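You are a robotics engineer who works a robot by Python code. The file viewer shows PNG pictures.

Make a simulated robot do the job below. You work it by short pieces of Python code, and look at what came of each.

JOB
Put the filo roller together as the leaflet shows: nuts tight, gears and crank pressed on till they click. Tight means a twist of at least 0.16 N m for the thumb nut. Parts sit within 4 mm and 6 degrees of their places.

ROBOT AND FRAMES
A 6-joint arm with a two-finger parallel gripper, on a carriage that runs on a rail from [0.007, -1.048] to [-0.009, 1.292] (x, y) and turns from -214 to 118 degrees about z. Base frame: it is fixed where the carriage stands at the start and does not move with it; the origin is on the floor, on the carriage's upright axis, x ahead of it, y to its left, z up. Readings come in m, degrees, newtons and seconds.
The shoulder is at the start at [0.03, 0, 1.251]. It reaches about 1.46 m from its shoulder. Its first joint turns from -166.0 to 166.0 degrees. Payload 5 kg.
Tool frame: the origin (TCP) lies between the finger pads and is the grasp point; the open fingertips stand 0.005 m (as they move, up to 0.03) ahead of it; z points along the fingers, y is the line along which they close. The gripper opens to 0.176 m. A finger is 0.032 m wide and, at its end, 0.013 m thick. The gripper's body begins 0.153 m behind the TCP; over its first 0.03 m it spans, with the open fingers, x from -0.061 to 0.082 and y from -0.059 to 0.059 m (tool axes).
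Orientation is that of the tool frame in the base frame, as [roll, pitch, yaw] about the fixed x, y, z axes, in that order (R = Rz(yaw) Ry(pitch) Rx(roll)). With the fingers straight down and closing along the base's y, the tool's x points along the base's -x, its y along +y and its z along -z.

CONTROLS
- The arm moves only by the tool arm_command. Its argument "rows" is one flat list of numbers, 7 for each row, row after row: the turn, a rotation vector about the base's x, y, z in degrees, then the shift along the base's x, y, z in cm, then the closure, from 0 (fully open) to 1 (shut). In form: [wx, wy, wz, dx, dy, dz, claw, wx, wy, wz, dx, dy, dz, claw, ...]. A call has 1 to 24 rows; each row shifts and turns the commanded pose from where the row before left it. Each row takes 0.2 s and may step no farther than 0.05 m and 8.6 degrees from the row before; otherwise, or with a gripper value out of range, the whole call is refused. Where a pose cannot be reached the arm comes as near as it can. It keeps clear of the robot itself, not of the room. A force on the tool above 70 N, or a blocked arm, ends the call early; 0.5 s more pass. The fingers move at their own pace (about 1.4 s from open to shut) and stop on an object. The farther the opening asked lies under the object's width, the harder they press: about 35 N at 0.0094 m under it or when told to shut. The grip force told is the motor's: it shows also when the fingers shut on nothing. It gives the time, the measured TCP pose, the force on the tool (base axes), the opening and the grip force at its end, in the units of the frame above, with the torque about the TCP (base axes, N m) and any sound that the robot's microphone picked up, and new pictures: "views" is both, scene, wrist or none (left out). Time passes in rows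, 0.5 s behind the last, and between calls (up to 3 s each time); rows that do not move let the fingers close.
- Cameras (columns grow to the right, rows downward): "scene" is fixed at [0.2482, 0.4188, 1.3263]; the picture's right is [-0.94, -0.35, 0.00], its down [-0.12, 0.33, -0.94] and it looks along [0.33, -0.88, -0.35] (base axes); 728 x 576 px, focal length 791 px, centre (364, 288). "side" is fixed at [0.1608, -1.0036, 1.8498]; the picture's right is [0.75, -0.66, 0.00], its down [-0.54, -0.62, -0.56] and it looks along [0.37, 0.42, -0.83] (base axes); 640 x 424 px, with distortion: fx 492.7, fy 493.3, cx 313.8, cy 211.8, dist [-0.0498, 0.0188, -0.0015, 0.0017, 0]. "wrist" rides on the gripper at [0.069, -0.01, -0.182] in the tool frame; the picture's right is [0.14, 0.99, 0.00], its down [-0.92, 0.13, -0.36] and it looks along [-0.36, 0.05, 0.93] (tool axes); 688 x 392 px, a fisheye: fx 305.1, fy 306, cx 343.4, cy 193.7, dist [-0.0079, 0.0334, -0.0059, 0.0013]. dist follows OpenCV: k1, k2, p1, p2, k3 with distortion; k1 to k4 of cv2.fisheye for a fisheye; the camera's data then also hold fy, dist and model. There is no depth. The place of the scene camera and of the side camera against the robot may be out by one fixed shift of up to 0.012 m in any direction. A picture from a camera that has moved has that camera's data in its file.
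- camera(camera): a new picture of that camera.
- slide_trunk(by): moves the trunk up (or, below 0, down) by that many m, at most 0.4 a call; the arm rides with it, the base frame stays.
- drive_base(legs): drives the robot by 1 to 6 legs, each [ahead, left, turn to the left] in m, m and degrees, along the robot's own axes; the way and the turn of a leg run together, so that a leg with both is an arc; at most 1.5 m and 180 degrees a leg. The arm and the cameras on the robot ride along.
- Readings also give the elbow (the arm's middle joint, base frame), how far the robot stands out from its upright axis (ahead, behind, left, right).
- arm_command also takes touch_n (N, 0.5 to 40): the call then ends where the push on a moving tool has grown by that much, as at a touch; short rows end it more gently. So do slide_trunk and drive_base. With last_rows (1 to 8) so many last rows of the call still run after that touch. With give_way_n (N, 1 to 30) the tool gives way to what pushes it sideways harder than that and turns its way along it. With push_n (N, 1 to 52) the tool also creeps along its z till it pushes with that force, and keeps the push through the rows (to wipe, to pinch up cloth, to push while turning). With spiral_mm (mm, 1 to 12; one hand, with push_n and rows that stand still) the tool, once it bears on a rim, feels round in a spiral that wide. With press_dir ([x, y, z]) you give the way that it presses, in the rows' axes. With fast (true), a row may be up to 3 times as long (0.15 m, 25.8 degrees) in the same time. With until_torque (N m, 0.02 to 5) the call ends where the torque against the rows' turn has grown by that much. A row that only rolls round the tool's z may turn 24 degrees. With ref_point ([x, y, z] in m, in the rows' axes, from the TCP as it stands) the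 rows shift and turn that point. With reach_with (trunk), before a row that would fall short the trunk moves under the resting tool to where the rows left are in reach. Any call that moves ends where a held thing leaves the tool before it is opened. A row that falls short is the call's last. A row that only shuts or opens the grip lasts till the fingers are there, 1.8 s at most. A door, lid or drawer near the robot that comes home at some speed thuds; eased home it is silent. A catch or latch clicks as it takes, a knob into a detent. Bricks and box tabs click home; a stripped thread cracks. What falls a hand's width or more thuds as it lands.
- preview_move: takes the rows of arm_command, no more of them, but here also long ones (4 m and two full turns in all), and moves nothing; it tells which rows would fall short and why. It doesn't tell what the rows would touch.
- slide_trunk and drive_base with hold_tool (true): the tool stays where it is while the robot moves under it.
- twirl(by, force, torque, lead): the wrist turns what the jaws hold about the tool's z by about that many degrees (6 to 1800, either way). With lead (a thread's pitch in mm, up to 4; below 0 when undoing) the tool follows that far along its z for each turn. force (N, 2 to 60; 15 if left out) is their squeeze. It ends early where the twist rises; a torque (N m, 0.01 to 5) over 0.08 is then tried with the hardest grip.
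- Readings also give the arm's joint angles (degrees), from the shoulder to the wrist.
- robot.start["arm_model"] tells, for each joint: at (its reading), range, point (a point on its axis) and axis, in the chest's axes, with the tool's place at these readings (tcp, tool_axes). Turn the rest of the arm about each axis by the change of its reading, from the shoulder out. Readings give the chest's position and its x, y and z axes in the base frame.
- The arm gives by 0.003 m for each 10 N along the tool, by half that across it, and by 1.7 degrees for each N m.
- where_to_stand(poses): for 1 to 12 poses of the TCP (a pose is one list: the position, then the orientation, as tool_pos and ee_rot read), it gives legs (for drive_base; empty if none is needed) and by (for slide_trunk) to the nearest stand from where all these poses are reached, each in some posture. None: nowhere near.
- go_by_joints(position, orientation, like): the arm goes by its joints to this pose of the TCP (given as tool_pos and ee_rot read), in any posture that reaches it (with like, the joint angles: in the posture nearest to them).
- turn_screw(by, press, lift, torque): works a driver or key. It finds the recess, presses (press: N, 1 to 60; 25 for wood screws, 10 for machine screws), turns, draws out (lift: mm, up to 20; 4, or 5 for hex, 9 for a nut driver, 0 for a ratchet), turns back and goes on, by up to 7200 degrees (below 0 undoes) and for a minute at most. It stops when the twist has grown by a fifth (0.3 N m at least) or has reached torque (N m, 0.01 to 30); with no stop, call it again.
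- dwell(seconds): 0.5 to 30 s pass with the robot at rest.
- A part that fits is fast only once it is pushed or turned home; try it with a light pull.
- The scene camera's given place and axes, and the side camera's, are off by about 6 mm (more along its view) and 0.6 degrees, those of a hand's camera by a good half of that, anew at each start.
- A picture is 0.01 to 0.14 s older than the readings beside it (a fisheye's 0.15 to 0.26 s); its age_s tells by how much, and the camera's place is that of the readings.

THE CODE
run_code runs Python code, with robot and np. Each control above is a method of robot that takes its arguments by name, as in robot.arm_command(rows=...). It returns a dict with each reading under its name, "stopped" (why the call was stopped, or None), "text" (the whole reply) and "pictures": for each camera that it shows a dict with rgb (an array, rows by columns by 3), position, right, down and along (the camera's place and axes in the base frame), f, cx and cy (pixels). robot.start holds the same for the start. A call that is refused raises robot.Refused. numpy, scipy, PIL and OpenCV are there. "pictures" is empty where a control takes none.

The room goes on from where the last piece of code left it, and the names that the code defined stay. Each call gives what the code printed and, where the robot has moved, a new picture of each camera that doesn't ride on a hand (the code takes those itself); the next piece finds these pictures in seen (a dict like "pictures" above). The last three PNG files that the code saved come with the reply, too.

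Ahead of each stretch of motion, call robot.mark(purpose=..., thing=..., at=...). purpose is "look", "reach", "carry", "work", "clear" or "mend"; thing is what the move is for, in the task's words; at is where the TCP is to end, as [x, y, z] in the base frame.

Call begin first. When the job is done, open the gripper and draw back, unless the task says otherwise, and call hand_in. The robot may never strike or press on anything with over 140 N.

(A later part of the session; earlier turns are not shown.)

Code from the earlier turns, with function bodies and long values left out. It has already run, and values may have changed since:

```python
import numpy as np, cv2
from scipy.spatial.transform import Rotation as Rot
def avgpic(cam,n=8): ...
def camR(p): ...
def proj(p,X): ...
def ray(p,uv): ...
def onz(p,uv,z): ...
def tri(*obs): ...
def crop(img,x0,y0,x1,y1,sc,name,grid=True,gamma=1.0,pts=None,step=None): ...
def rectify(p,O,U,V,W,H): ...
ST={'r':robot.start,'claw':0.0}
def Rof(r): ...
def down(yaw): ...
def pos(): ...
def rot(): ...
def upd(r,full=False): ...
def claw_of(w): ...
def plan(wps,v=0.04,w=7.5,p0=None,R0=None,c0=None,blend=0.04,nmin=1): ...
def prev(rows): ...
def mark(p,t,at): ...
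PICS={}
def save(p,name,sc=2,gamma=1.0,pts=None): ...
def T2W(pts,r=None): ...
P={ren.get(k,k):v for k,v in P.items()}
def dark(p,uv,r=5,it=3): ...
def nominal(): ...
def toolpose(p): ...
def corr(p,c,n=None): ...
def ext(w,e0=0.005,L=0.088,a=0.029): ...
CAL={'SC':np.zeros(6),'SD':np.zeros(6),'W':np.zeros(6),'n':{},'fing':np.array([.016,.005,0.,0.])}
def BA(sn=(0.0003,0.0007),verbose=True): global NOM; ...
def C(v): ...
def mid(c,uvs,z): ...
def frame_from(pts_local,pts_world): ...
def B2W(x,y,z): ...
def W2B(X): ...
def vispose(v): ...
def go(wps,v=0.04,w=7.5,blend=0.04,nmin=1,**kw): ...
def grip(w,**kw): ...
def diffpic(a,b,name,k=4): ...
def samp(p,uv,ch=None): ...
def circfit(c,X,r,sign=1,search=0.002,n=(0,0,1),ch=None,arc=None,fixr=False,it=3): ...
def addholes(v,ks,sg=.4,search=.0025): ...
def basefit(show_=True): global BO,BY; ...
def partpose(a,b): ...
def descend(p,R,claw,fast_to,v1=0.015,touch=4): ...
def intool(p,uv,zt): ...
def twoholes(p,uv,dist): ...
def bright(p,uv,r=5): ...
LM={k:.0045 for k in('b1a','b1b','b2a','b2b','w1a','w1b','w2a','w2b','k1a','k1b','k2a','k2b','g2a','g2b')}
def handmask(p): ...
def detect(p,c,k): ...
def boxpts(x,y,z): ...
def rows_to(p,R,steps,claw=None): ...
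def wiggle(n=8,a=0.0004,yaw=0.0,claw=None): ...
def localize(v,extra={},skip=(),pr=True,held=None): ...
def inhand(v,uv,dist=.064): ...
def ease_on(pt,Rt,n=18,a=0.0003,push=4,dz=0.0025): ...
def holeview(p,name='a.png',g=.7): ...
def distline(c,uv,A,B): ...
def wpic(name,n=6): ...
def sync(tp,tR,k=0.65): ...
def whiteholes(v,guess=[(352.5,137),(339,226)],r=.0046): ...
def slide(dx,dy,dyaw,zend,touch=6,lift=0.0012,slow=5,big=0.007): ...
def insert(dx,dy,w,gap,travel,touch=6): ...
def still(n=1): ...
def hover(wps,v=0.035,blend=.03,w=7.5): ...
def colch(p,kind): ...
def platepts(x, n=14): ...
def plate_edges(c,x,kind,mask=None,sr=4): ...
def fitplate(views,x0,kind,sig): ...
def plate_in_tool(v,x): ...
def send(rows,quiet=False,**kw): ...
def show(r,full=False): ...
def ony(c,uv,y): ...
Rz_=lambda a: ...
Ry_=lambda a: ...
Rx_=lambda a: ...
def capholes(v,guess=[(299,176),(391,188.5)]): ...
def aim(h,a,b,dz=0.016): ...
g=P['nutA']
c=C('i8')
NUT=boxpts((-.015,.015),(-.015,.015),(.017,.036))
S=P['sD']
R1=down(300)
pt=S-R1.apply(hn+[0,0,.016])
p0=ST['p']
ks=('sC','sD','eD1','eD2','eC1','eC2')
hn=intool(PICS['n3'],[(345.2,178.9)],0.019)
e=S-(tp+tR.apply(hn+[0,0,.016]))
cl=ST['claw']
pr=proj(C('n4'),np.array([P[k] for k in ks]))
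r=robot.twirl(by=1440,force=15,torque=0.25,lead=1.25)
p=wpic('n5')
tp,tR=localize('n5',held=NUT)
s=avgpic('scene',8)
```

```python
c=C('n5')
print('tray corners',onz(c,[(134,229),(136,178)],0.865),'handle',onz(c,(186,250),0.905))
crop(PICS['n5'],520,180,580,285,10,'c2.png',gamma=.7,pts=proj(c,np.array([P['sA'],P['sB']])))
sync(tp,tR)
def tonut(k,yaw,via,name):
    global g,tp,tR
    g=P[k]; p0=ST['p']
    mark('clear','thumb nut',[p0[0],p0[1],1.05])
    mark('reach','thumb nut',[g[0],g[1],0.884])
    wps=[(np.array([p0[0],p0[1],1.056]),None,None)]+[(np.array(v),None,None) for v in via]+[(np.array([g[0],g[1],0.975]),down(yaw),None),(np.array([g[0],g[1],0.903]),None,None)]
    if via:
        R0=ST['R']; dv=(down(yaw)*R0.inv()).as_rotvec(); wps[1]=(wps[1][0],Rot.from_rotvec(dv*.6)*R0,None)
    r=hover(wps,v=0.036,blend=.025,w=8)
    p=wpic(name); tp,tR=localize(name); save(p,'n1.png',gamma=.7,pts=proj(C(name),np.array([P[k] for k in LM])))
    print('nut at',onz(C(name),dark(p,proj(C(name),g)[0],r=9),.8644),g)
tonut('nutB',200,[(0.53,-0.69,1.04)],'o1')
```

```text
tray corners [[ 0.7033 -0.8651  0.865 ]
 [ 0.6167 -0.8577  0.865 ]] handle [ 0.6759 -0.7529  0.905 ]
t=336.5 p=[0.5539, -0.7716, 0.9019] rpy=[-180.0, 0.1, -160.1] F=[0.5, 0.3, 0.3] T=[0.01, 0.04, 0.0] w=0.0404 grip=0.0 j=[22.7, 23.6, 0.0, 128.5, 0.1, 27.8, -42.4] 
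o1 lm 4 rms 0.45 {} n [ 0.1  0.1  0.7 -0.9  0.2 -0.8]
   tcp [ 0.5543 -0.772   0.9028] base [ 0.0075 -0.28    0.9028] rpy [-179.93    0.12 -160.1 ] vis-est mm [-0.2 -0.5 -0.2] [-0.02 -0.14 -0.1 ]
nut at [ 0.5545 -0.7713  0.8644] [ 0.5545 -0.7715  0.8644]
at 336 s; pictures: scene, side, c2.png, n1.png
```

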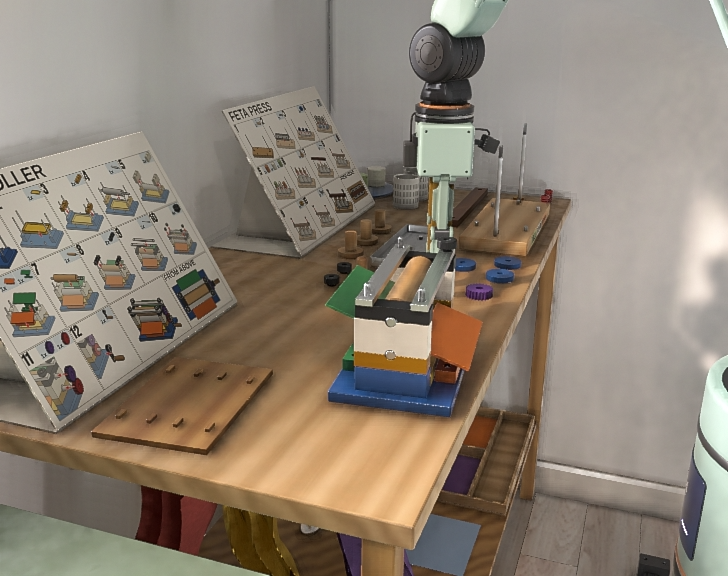

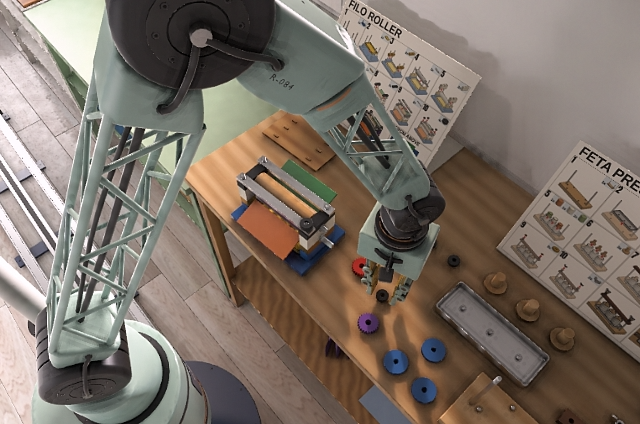

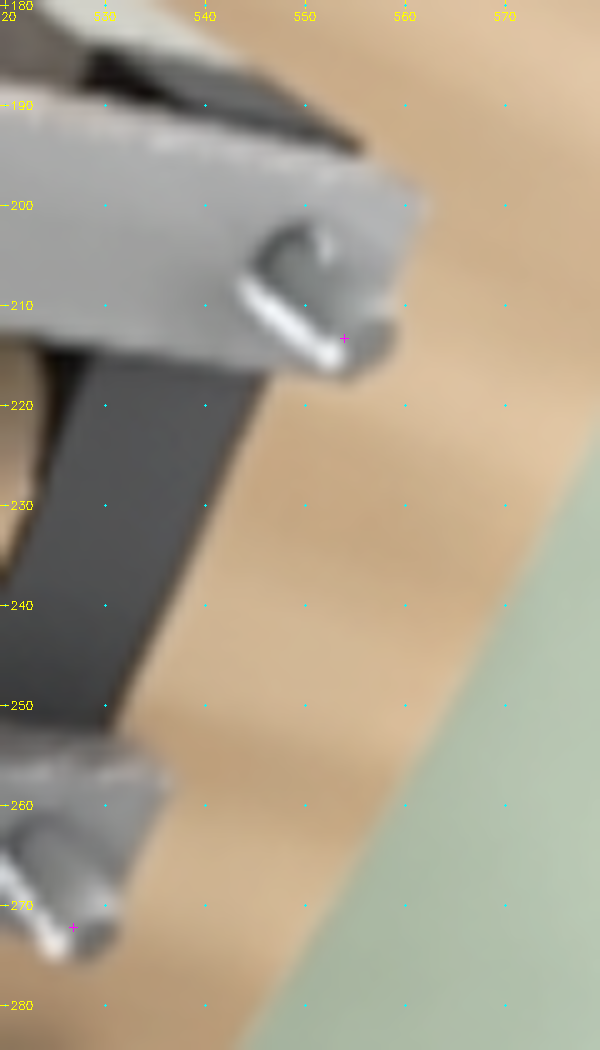

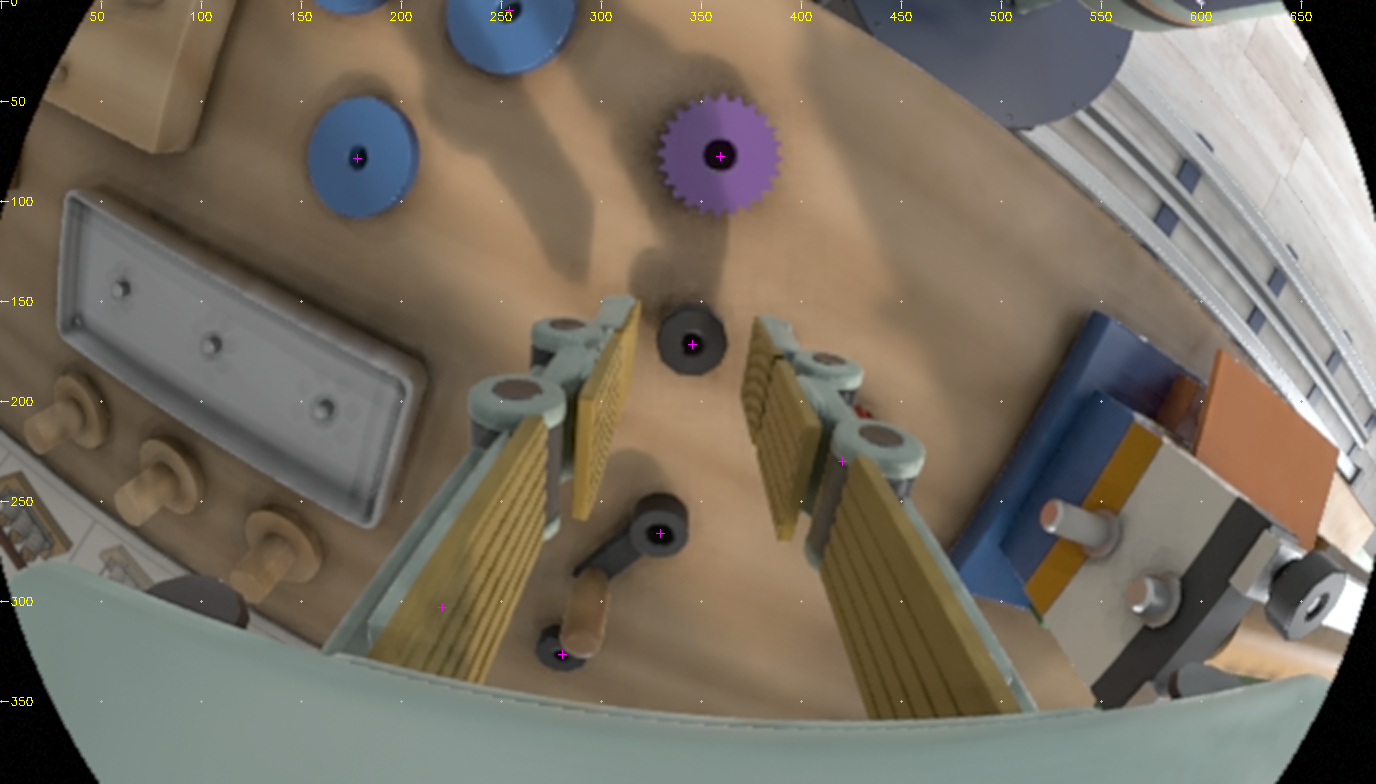

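```python
crop(PICS['o1'],600,250,688,335,10,'c2.png',gamma=.7)
def picknut(k,name):
    global tp,tR,hn
    sync(tp,tR)
    r=send(rows_to([g[0],g[1],0.8835],ST['R'] if False else down(ST['R'].as_euler('xyz',degrees=True)[2]),[.005,.007,.005,.003]),quiet=True)
    r=grip(0.012); LM.pop(k)
    p=wpic(name); tp,tR=localize(name); uv=dark(p,(345.2,178.5),r=10); print('hole',uv)
    hn=intool(p,[(uv[0]+.2,uv[1]+.2)],0.019); print(hn); sync(tp,tR)
    return r
print('ref',dark(PICS['n2'],(345.2,178.5),r=10))
def overstud(k,yaw,via,name):
    global S,tp,tR,pr,ks
    S=P[k]; R1=down(yaw); pt=S-R1.apply(hn+[0,0,.016]); p0=ST['p']
    mark('carry','thumb nut',pt-[0,0,.01])
    r=hover([(np.array([p0[0],p0[1],0.96]),None,None)]+[(np.array(v),None,None) for v in via]+[(pt+[0,0,.005],R1,None)],v=0.04,blend=.04)
    p=wpic(name); tp,tR=localize(name,held=NUT); ks=('sA','sB','sC','sD'); pr=proj(C(name),np.array([P[k] for k in ks])); print(pr)
r=picknut('nutB','o2')
if 0.024<r['width']<0.029:
    overstud('sA',200,[(0.552,-0.69,1.058),(0.542,-0.46,1.052)],'o3')
    save(PICS['o3'],'n1.png',gamma=.7,pts=pr)
    crop(PICS['o3'],305,60,405,205,9,'c1.png',gamma=.7,pts=pr)
```

```text
ref (np.float64(344.8501683597535), np.float64(178.91919191257693))
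t=338.4 p=[0.5541, -0.7712, 0.8826] rpy=[-180.0, 0.2, -160.1] F=[0.0, -1.1, 0.4] T=[-0.02, -0.01, -0.03] w=0.0265 grip=34.3 j=[22.6, 25.3, 0.0, 129.3, 0.2, 25.3, -42.3] 
   > mean force: [0.17, 0.01, 0.39]
o2 lm 3 rms 0.48 {'crankhub': [-0.2, -0.9]} n [-0.1  0.3  1.1 -0.9  0.3 -0.7]
   tcp [ 0.5547 -0.7716  0.8827] base [ 0.0079 -0.2796  0.8827] rpy [-179.93    0.15 -160.05] vis-est mm [ 0.2 -0.  -0.8] [-0.02 -0.16  0.01]
hole (np.float64(346.5133516690713), np.float64(179.2923572114133))
[0.0004 0.001  0.019 ]
t=341.8 p=[0.5397, -0.3963, 1.0409] rpy=[179.8, -0.2, -160.1] F=[-0.5, 0.5, -0.2] T=[-0.04, -0.03, 0.03] w=0.0265 grip=34.6 j=[-17.3, 11.3, 0.0, 124.7, 0.1, 44.1, -2.4] 
o3 lm 3 rms 0.18 {} n [ 0.9 -0.9  3.5 -4.3 -1.9  0.3]
   tcp [ 0.5387 -0.3988  1.0436] base [0.0319 0.0928 1.0436] rpy [-179.88   -0.08 -160.03] vis-est mm [-1.2 -1.3  3.3] [-0.14  0.04 -0.03]
[[347.3562 171.4031]
 [380.1293  94.0579]
 [138.7838  95.497 ]
 [157.2016  21.0577]]
at 342 s; pictures: scene, side, c2.png, n1.png, c1.png
```

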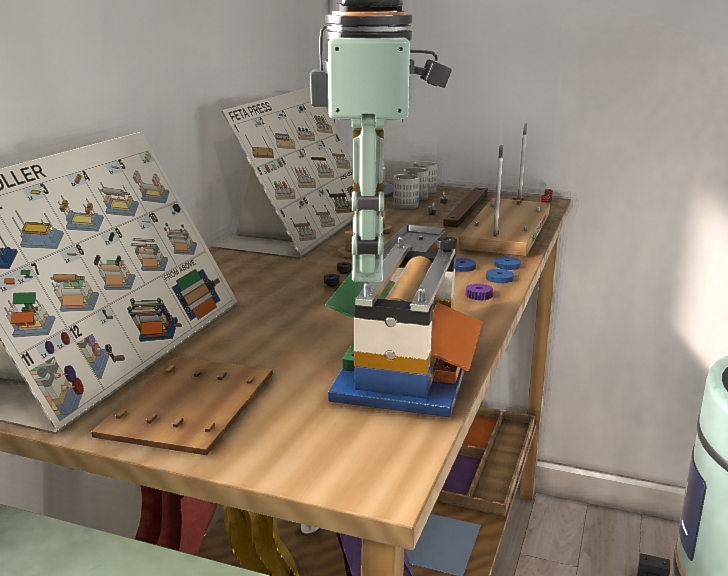

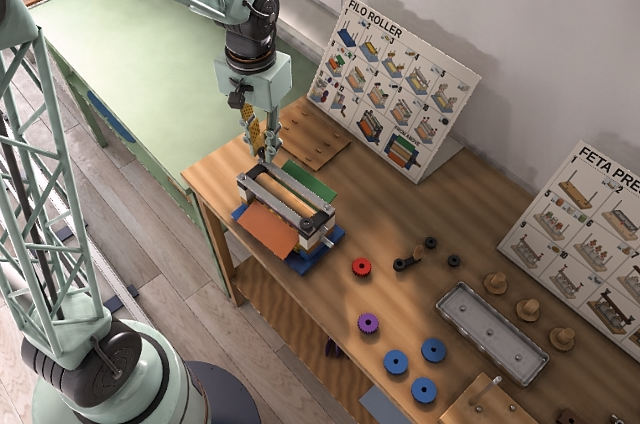

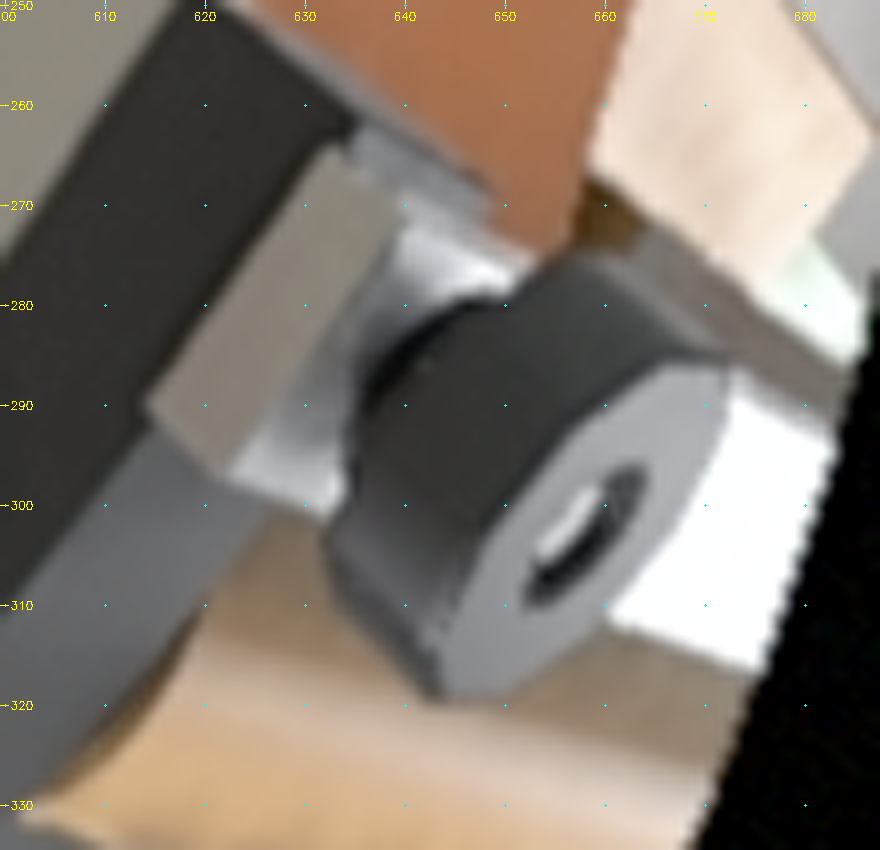

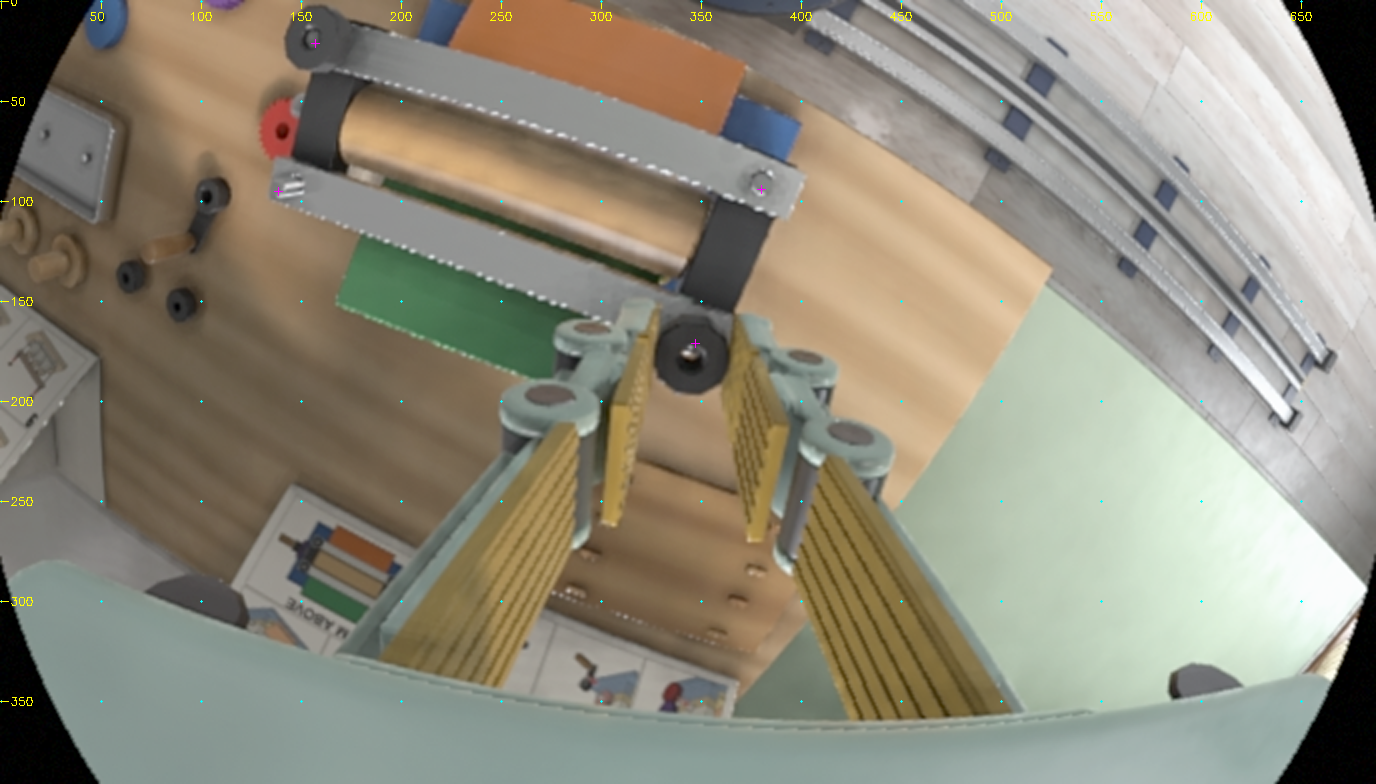

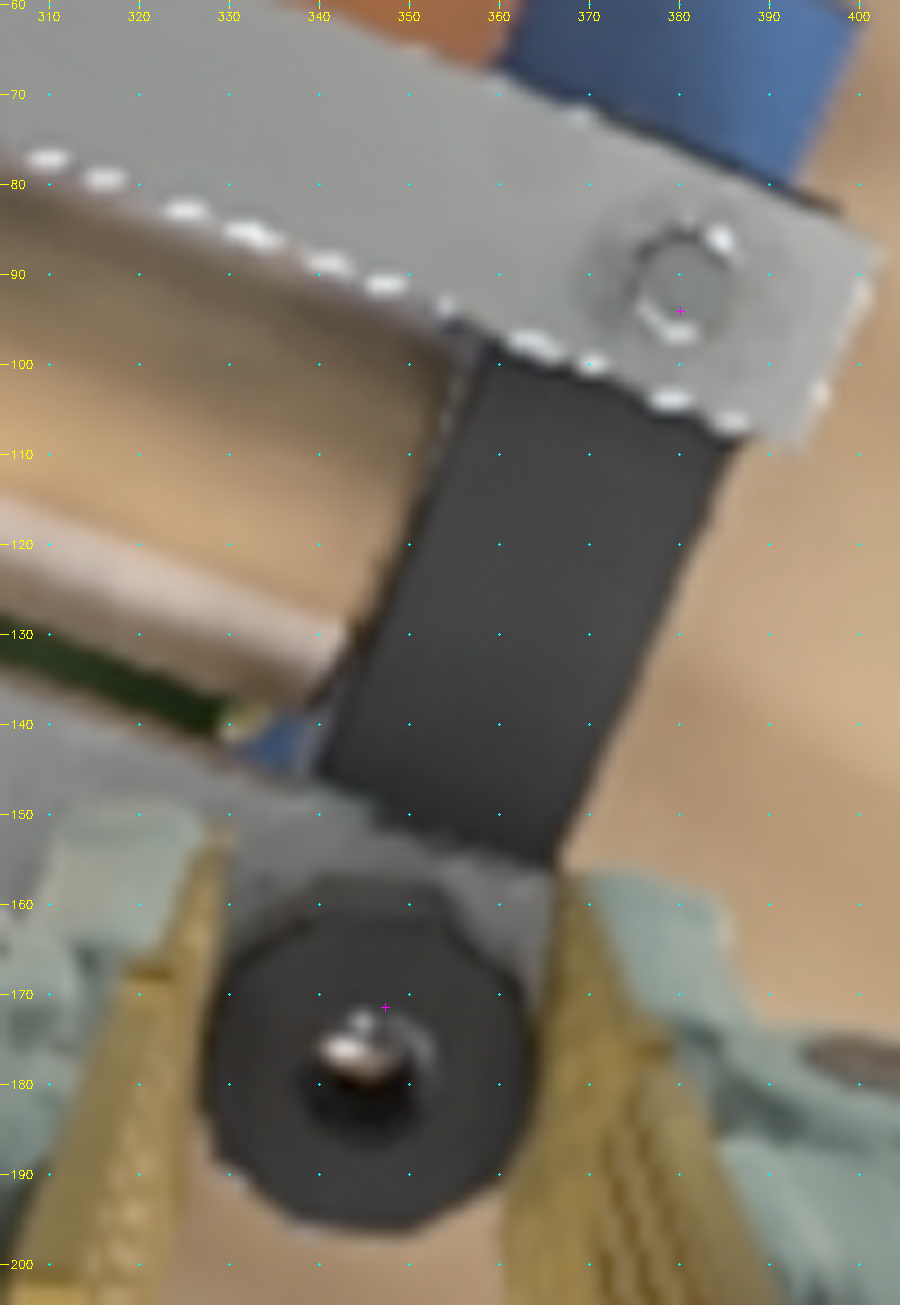

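```python
crop(PICS['o3'],125,0,185,110,11,'c1.png',gamma=.7,pts=pr)
```

```text
at 342 s; pictures: c1.png
```

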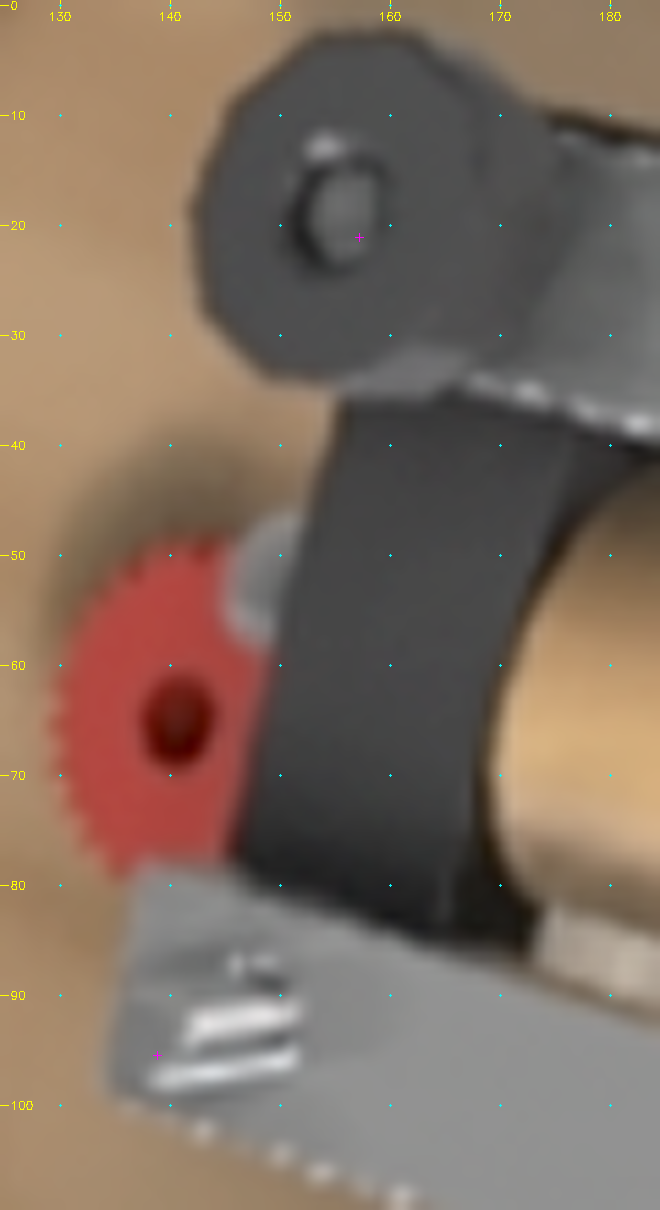

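```python
def setnut(name,extra,uvn,name2,skip=None):
    global tp,tR,hn
    tp,tR=localize(name,extra=extra,skip=tuple(LM) if skip is None else skip,held=NUT)
    hn=intool(PICS[name],[uvn],0.019)
    e=S-(tp+tR.apply(hn+[0,0,.016])); print('shift mm',e*1000,'pred',proj(C(name),S))
    return e
def lowernut(e,name2):
    cl=ST['claw']; gap=-100*e[2]
    steps=[max(gap-.1,0)/2]*2+[.1,.1,.15,.2,.2,.15,.1,.1,.1,.1]
    r=send([[0,0,0,100*e[0],100*e[1],0,cl]]+[[0,0,0,0,0,-s,cl] for s in steps],touch_n=3.5)
    p=wpic(name2); crop(p,305,140,385,210,10,'c1.png',gamma=.7); return r
e=setnut('o3',{'sB':(380.5,91.3,.25),'sD':(156.3,19.0,.6),'sC':(138.2,93.8,.8),'sA':(347,168.6,1.0)},(345.3,179.5),'o4')
```

```text
o3 lm 4 rms 0.38 {} n [ 2.9 -0.9  2.6 -0.9 -1.  -1. ]
   tcp [ 0.5406 -0.3981  1.0428] base [0.0339 0.0932 1.0428] rpy [ 179.92   -0.06 -160.1 ] vis-est mm [ 0.7 -0.7  2.5] [ 0.05  0.09 -0.1 ]
shift mm [-1.0975  1.538  -7.5168] pred [[347.6242 169.2047]]
at 342 s; pictures: none, as the robot has not moved
```

```python
e[2]=-0.0065
r=lowernut(e,'o4')
```

```text
t=343.7 p=[0.539, -0.3948, 1.0314] rpy=[179.8, -0.2, -160.1] F=[0.2, 0.0, 0.3] T=[0.0, -0.01, -0.01] w=0.0265 grip=34.5 j=[-17.5, 11.8, 0.0, 125.2, 0.2, 43.1, -2.2] STOP
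   > stopped in row 7: the force on the tool changed by as much as was asked; the commanded pose now lies on the row's line, as far along as the tool got
at 344 s; pictures: scene, side, c1.png
```

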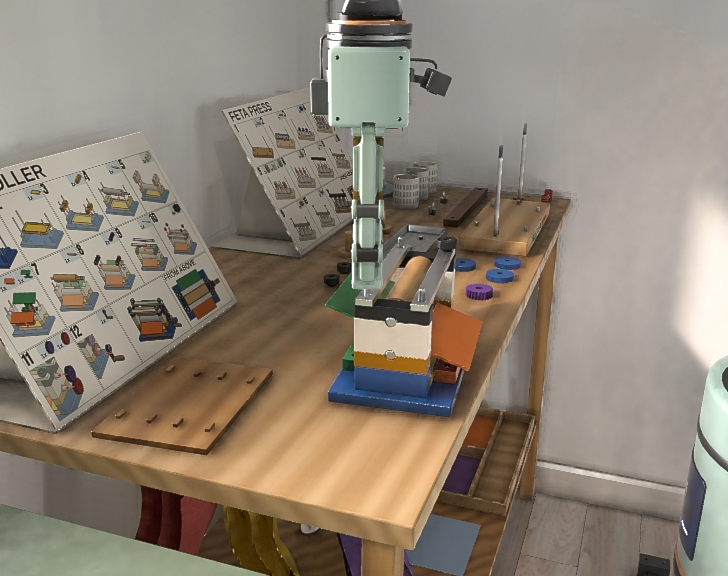

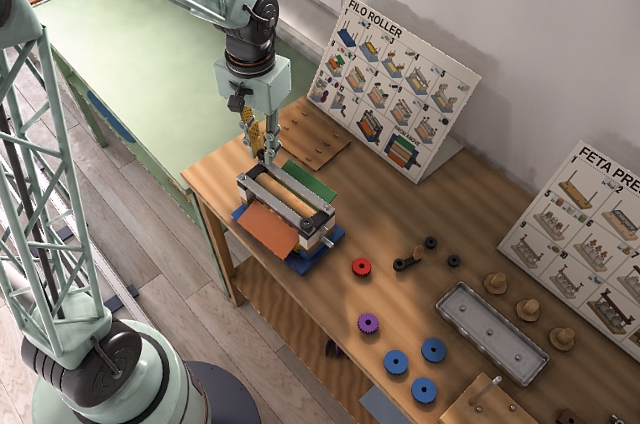

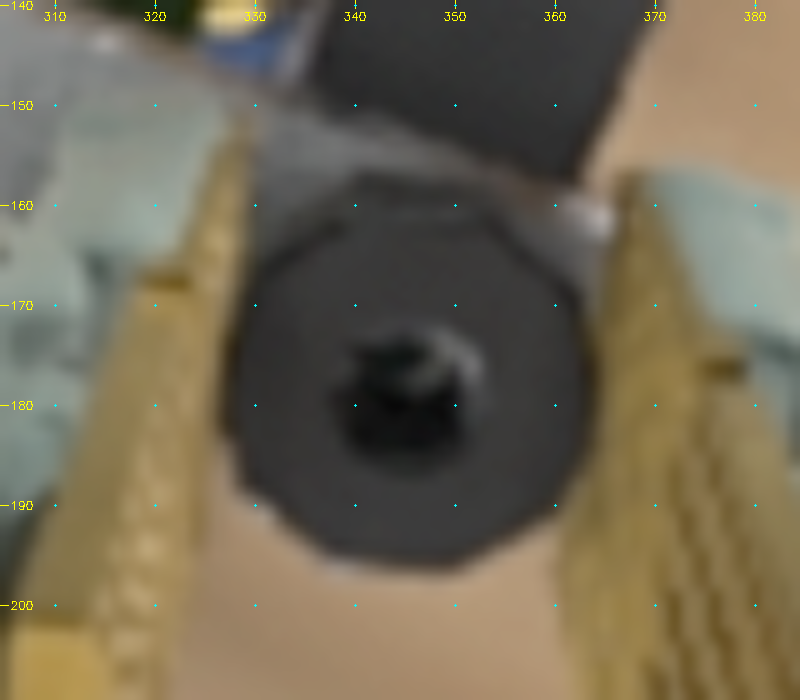

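```python
CAL['n']['o4']=CAL['n']['o3'].copy()
pr=proj(C('o4'),np.array([P[k] for k in ks])); print(pr)
crop(PICS['o4'],305,60,405,205,9,'c1.png',gamma=.5,pts=pr)
crop(PICS['o4'],120,0,180,110,11,'c2.png',gamma=.7,pts=pr)
s=avgpic('side',8); crop(s,240,135,290,185,16,'c3.png',gamma=.7)
```

```text
[[347.0087 170.0841]
 [381.0976  89.1328]
 [131.1861  92.3392]
 [149.9544  15.2133]]
at 344 s; pictures: c1.png, c2.png, c3.png
```

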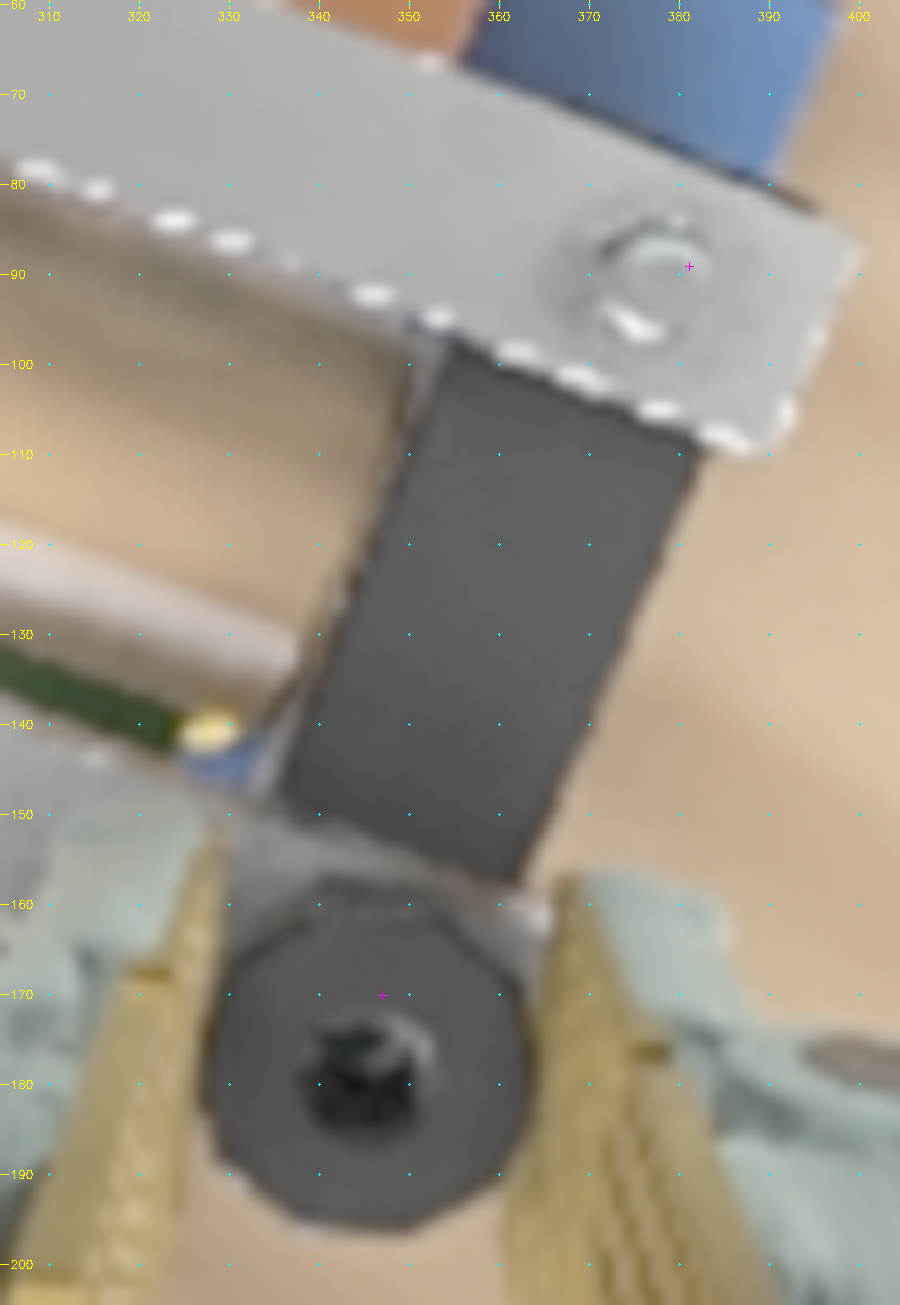

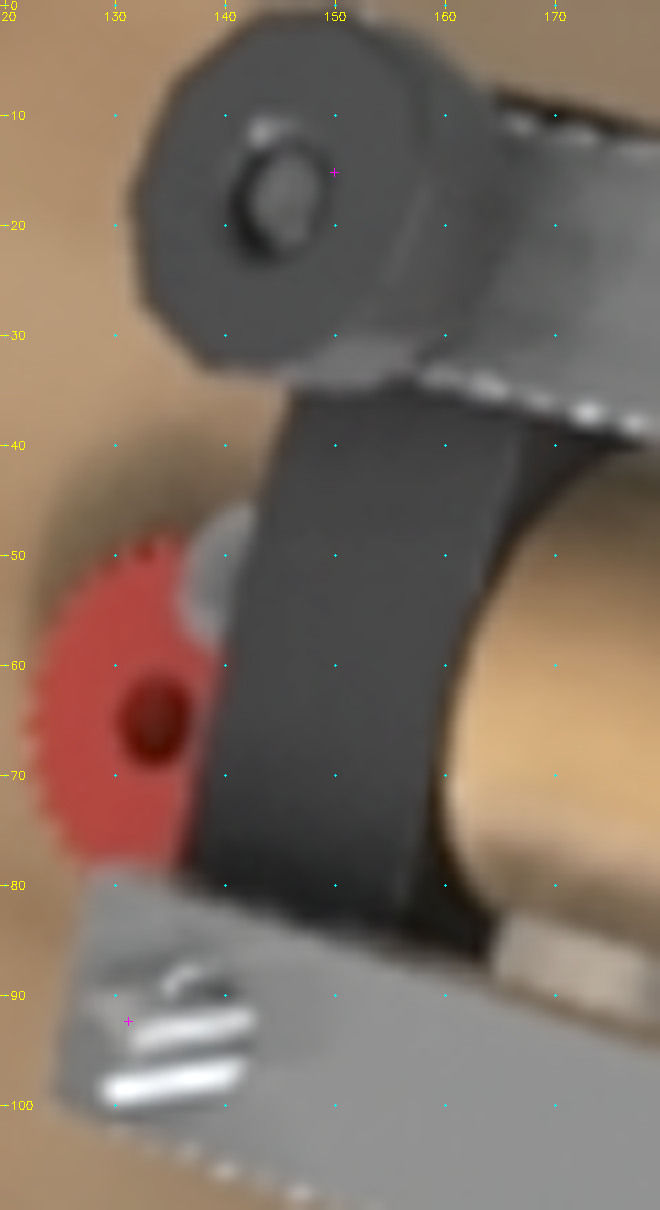

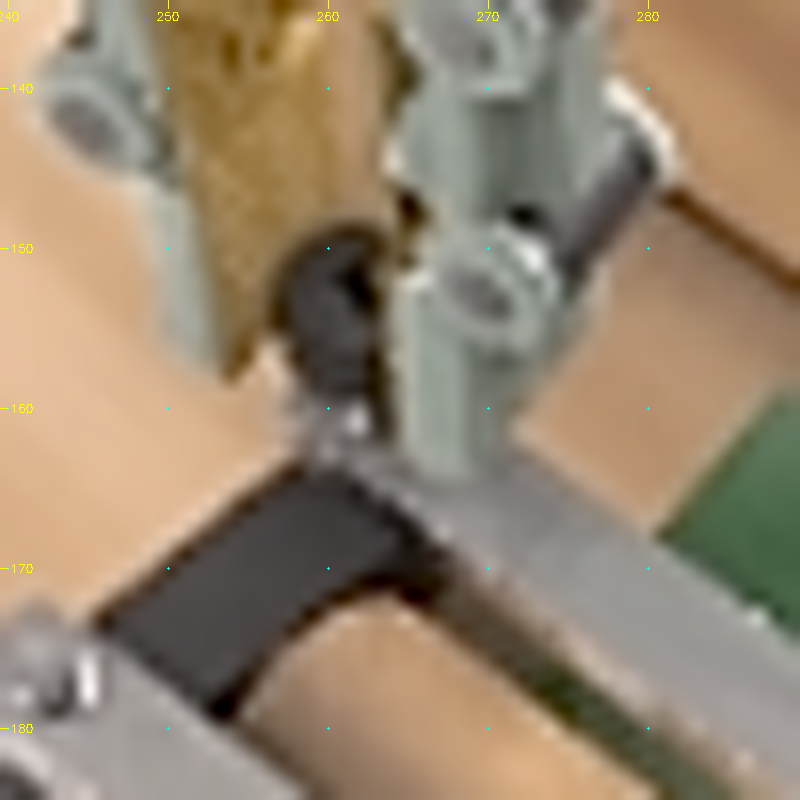

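```python
e=setnut('o4',{'sB':(378.0,91.0,.25),'sD':(145.8,17.7,.6),'sC':(128.8,94.5,.8)},(345.3,179.5),'o5')
print(tR.inv().apply(e)*1000)
```

```text
o4 lm 3 rms 0.49 {'sC': [-1.0, 0.1]} n [ 0.7  0.4  0.8 -0.  -0.6 -1.3]
   tcp [ 0.5398 -0.3953  1.0324] base [0.0333 0.0961 1.0324] rpy [ 179.97   -0.07 -160.14] vis-est mm [ 0.8 -0.5  1. ] [-0.12 -0.18 -0.04]
shift mm [-0.2369 -1.2938  2.8757] pred [[343.8404 172.6178]]
[ 0.6658 -1.1349 -2.8755]
at 344 s; pictures: none, as the robot has not moved
```

```python
mark('mend','thumb nut',[S[0],S[1],1.0255])
cl=ST['claw']
r=send([[0,0,0,100*e[0]*.9,100*e[1]*.9,0.08,cl]]+[[0,0,0,0,0,-s,cl] for s in(.1,.1,.15,.15,.15,.1,.1,.1,.1,.1)],touch_n=3.5)
p=wpic('o5'); crop(p,305,60,405,205,9,'c1.png',gamma=.5)
```

```text
t=345.1 p=[0.5382, -0.3966, 1.0322] rpy=[179.8, -0.2, -160.1] F=[0.3, 0.9, 0.6] T=[-0.01, -0.01, 0.01] w=0.0265 grip=34.4 j=[-17.4, 11.7, 0.0, 125.3, 0.2, 43.1, -2.4] STOP
   > stopped in row 4: the force on the tool changed by as much as was asked; the commanded pose now lies on the row's line, as far along as the tool got
at 345 s; pictures: scene, side, c1.png
```

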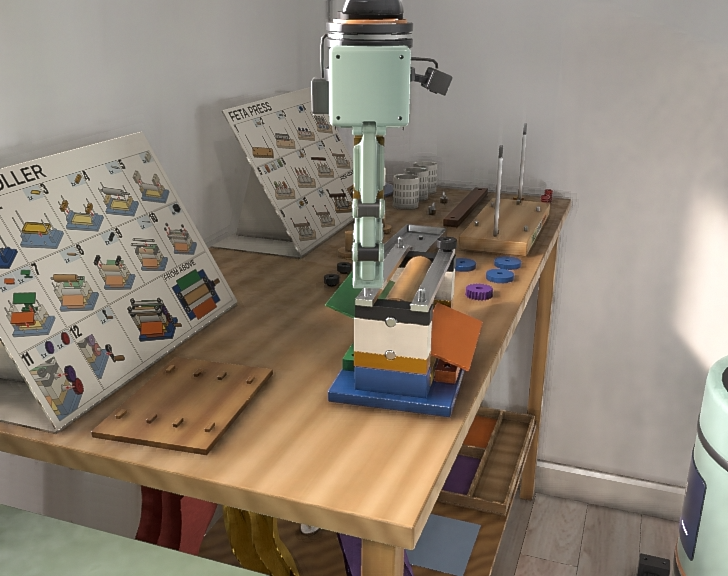

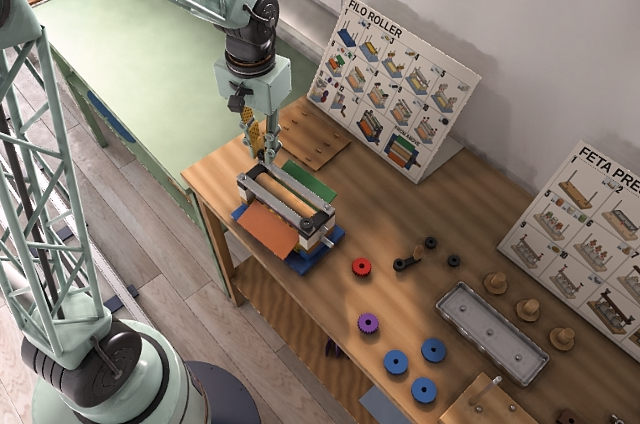

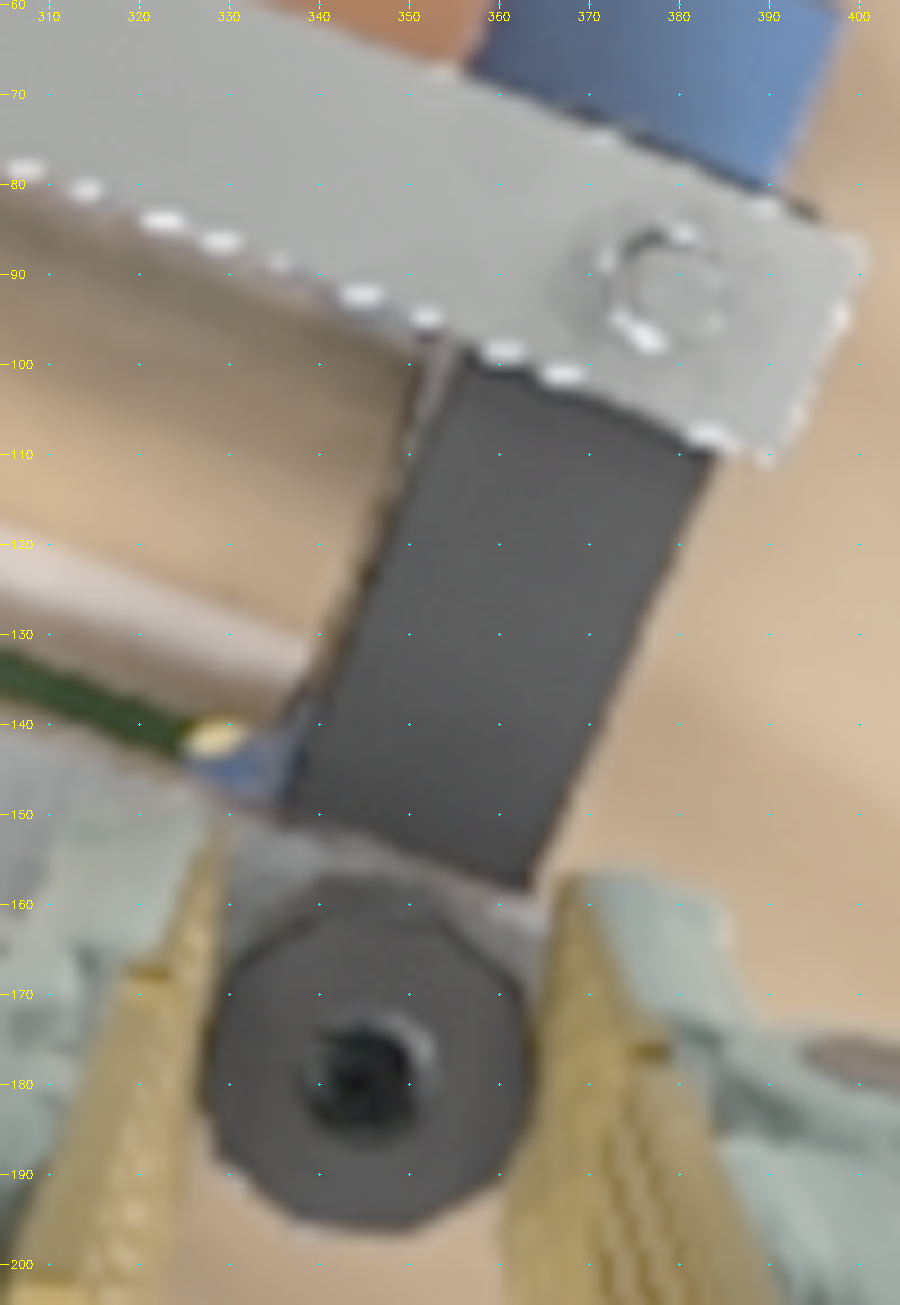

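```python
p=wpic('o5',24)
def st(v,lo=5,hi=95):
    a=PICS[v]['rgb'][160:198,326:365].astype(float); return (np.clip((a-lo)/(hi-lo),0,1)**.7*255).astype(np.uint8)
crop(np.vstack([np.hstack([st('n3'),st('n4'),st('o2')]),np.hstack([st('o3'),st('o4'),st('o5')])]),0,0,117,76,12,'c1.png',grid=False)
s=avgpic('side',16); crop(s,240,135,290,185,16,'c3.png',gamma=.7)
s=avgpic('scene',16); crop(s,345,255,395,310,16,'c2.png',gamma=.7)
```

```text
at 345 s; pictures: c1.png, c3.png, c2.png
```

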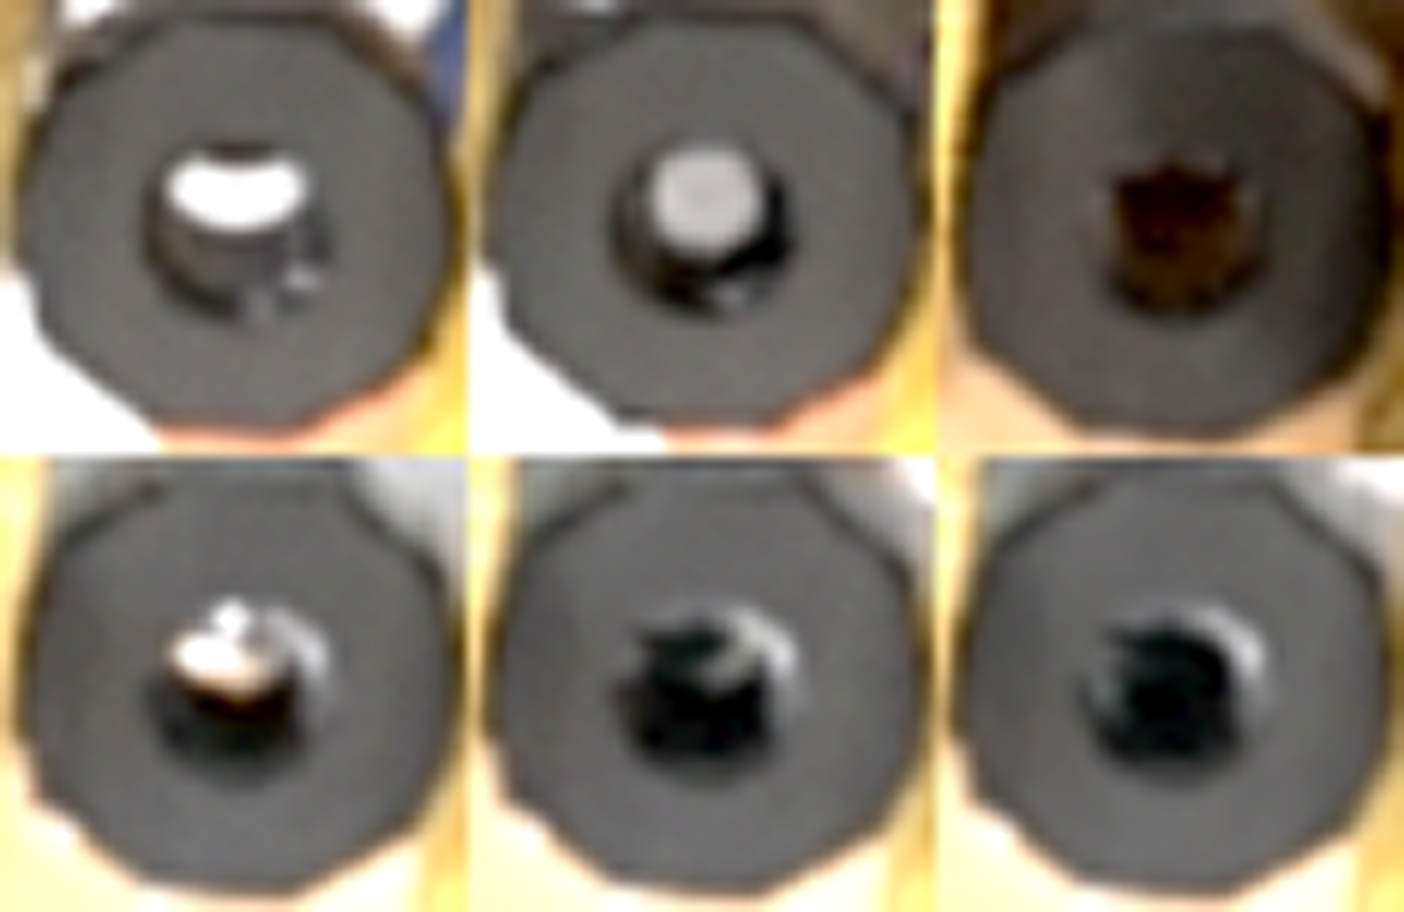

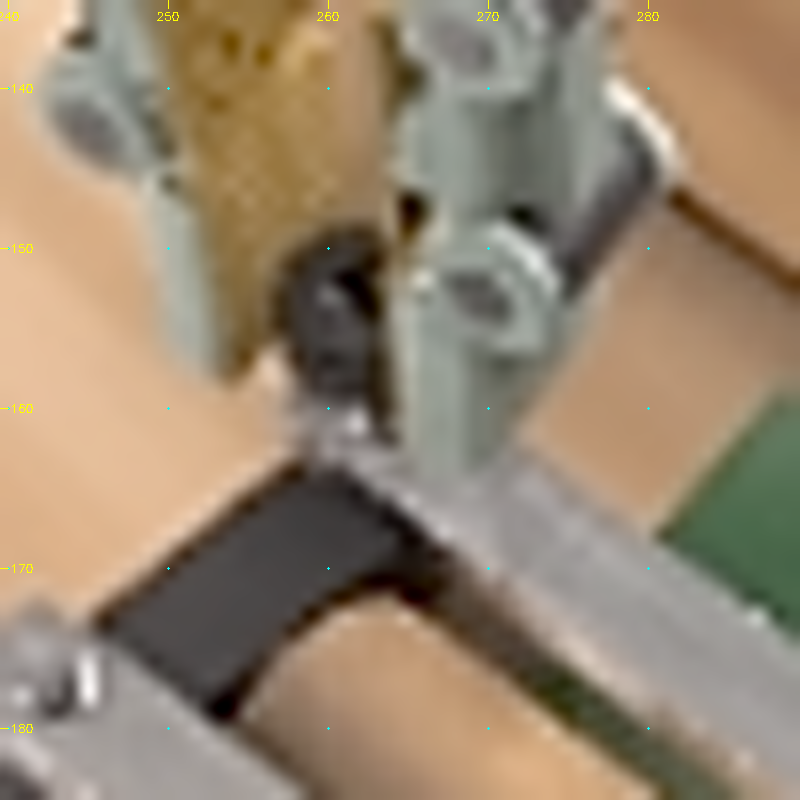

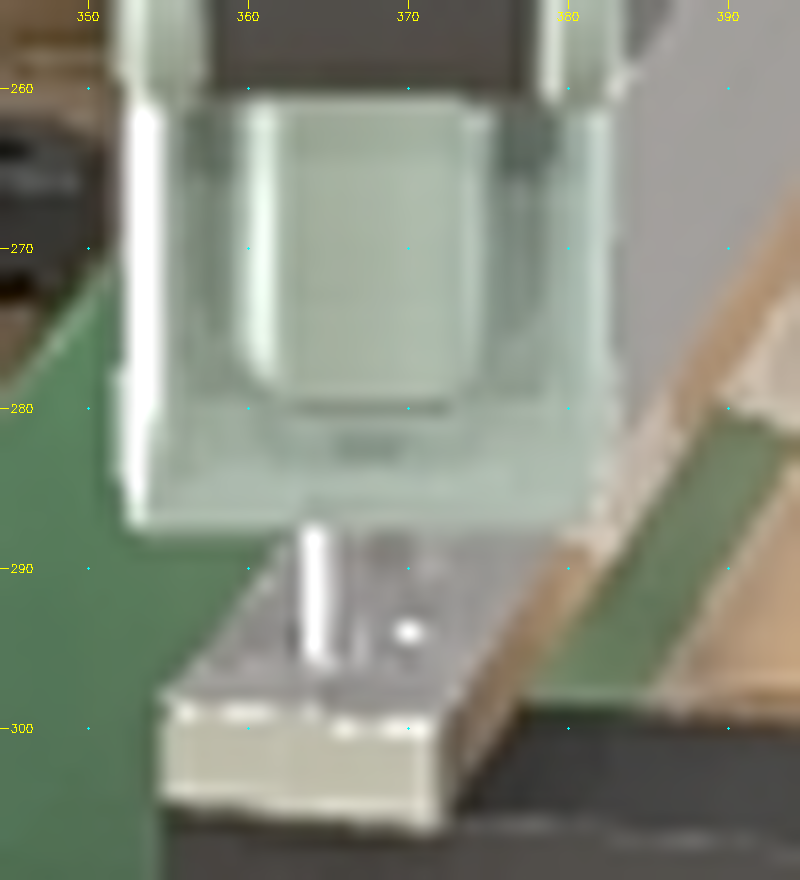

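```python
mark('work','thumb nut',[S[0],S[1],1.0255])
zt=rot().apply([0,0,1])
r=send([np.r_[zt*a,0,0,0,cl] for a in(4,8,8,8,8,8,8,8,8,4)],push_n=5)
p=wpic('o6'); crop(p,265,60,425,205,8,'c1.png',gamma=.5)
```

```text
t=347.5 p=[0.5394, -0.397, 1.0233] rpy=[-179.9, -0.2, 127.6] F=[4.5, 0.3, -1.9] T=[0.08, -0.17, 0.01] w=0.0265 grip=34.2 j=[-17.3, 12.4, 0.0, 125.7, 0.3, 42.0, 69.7]
at 348 s; pictures: scene, side, c1.png
```

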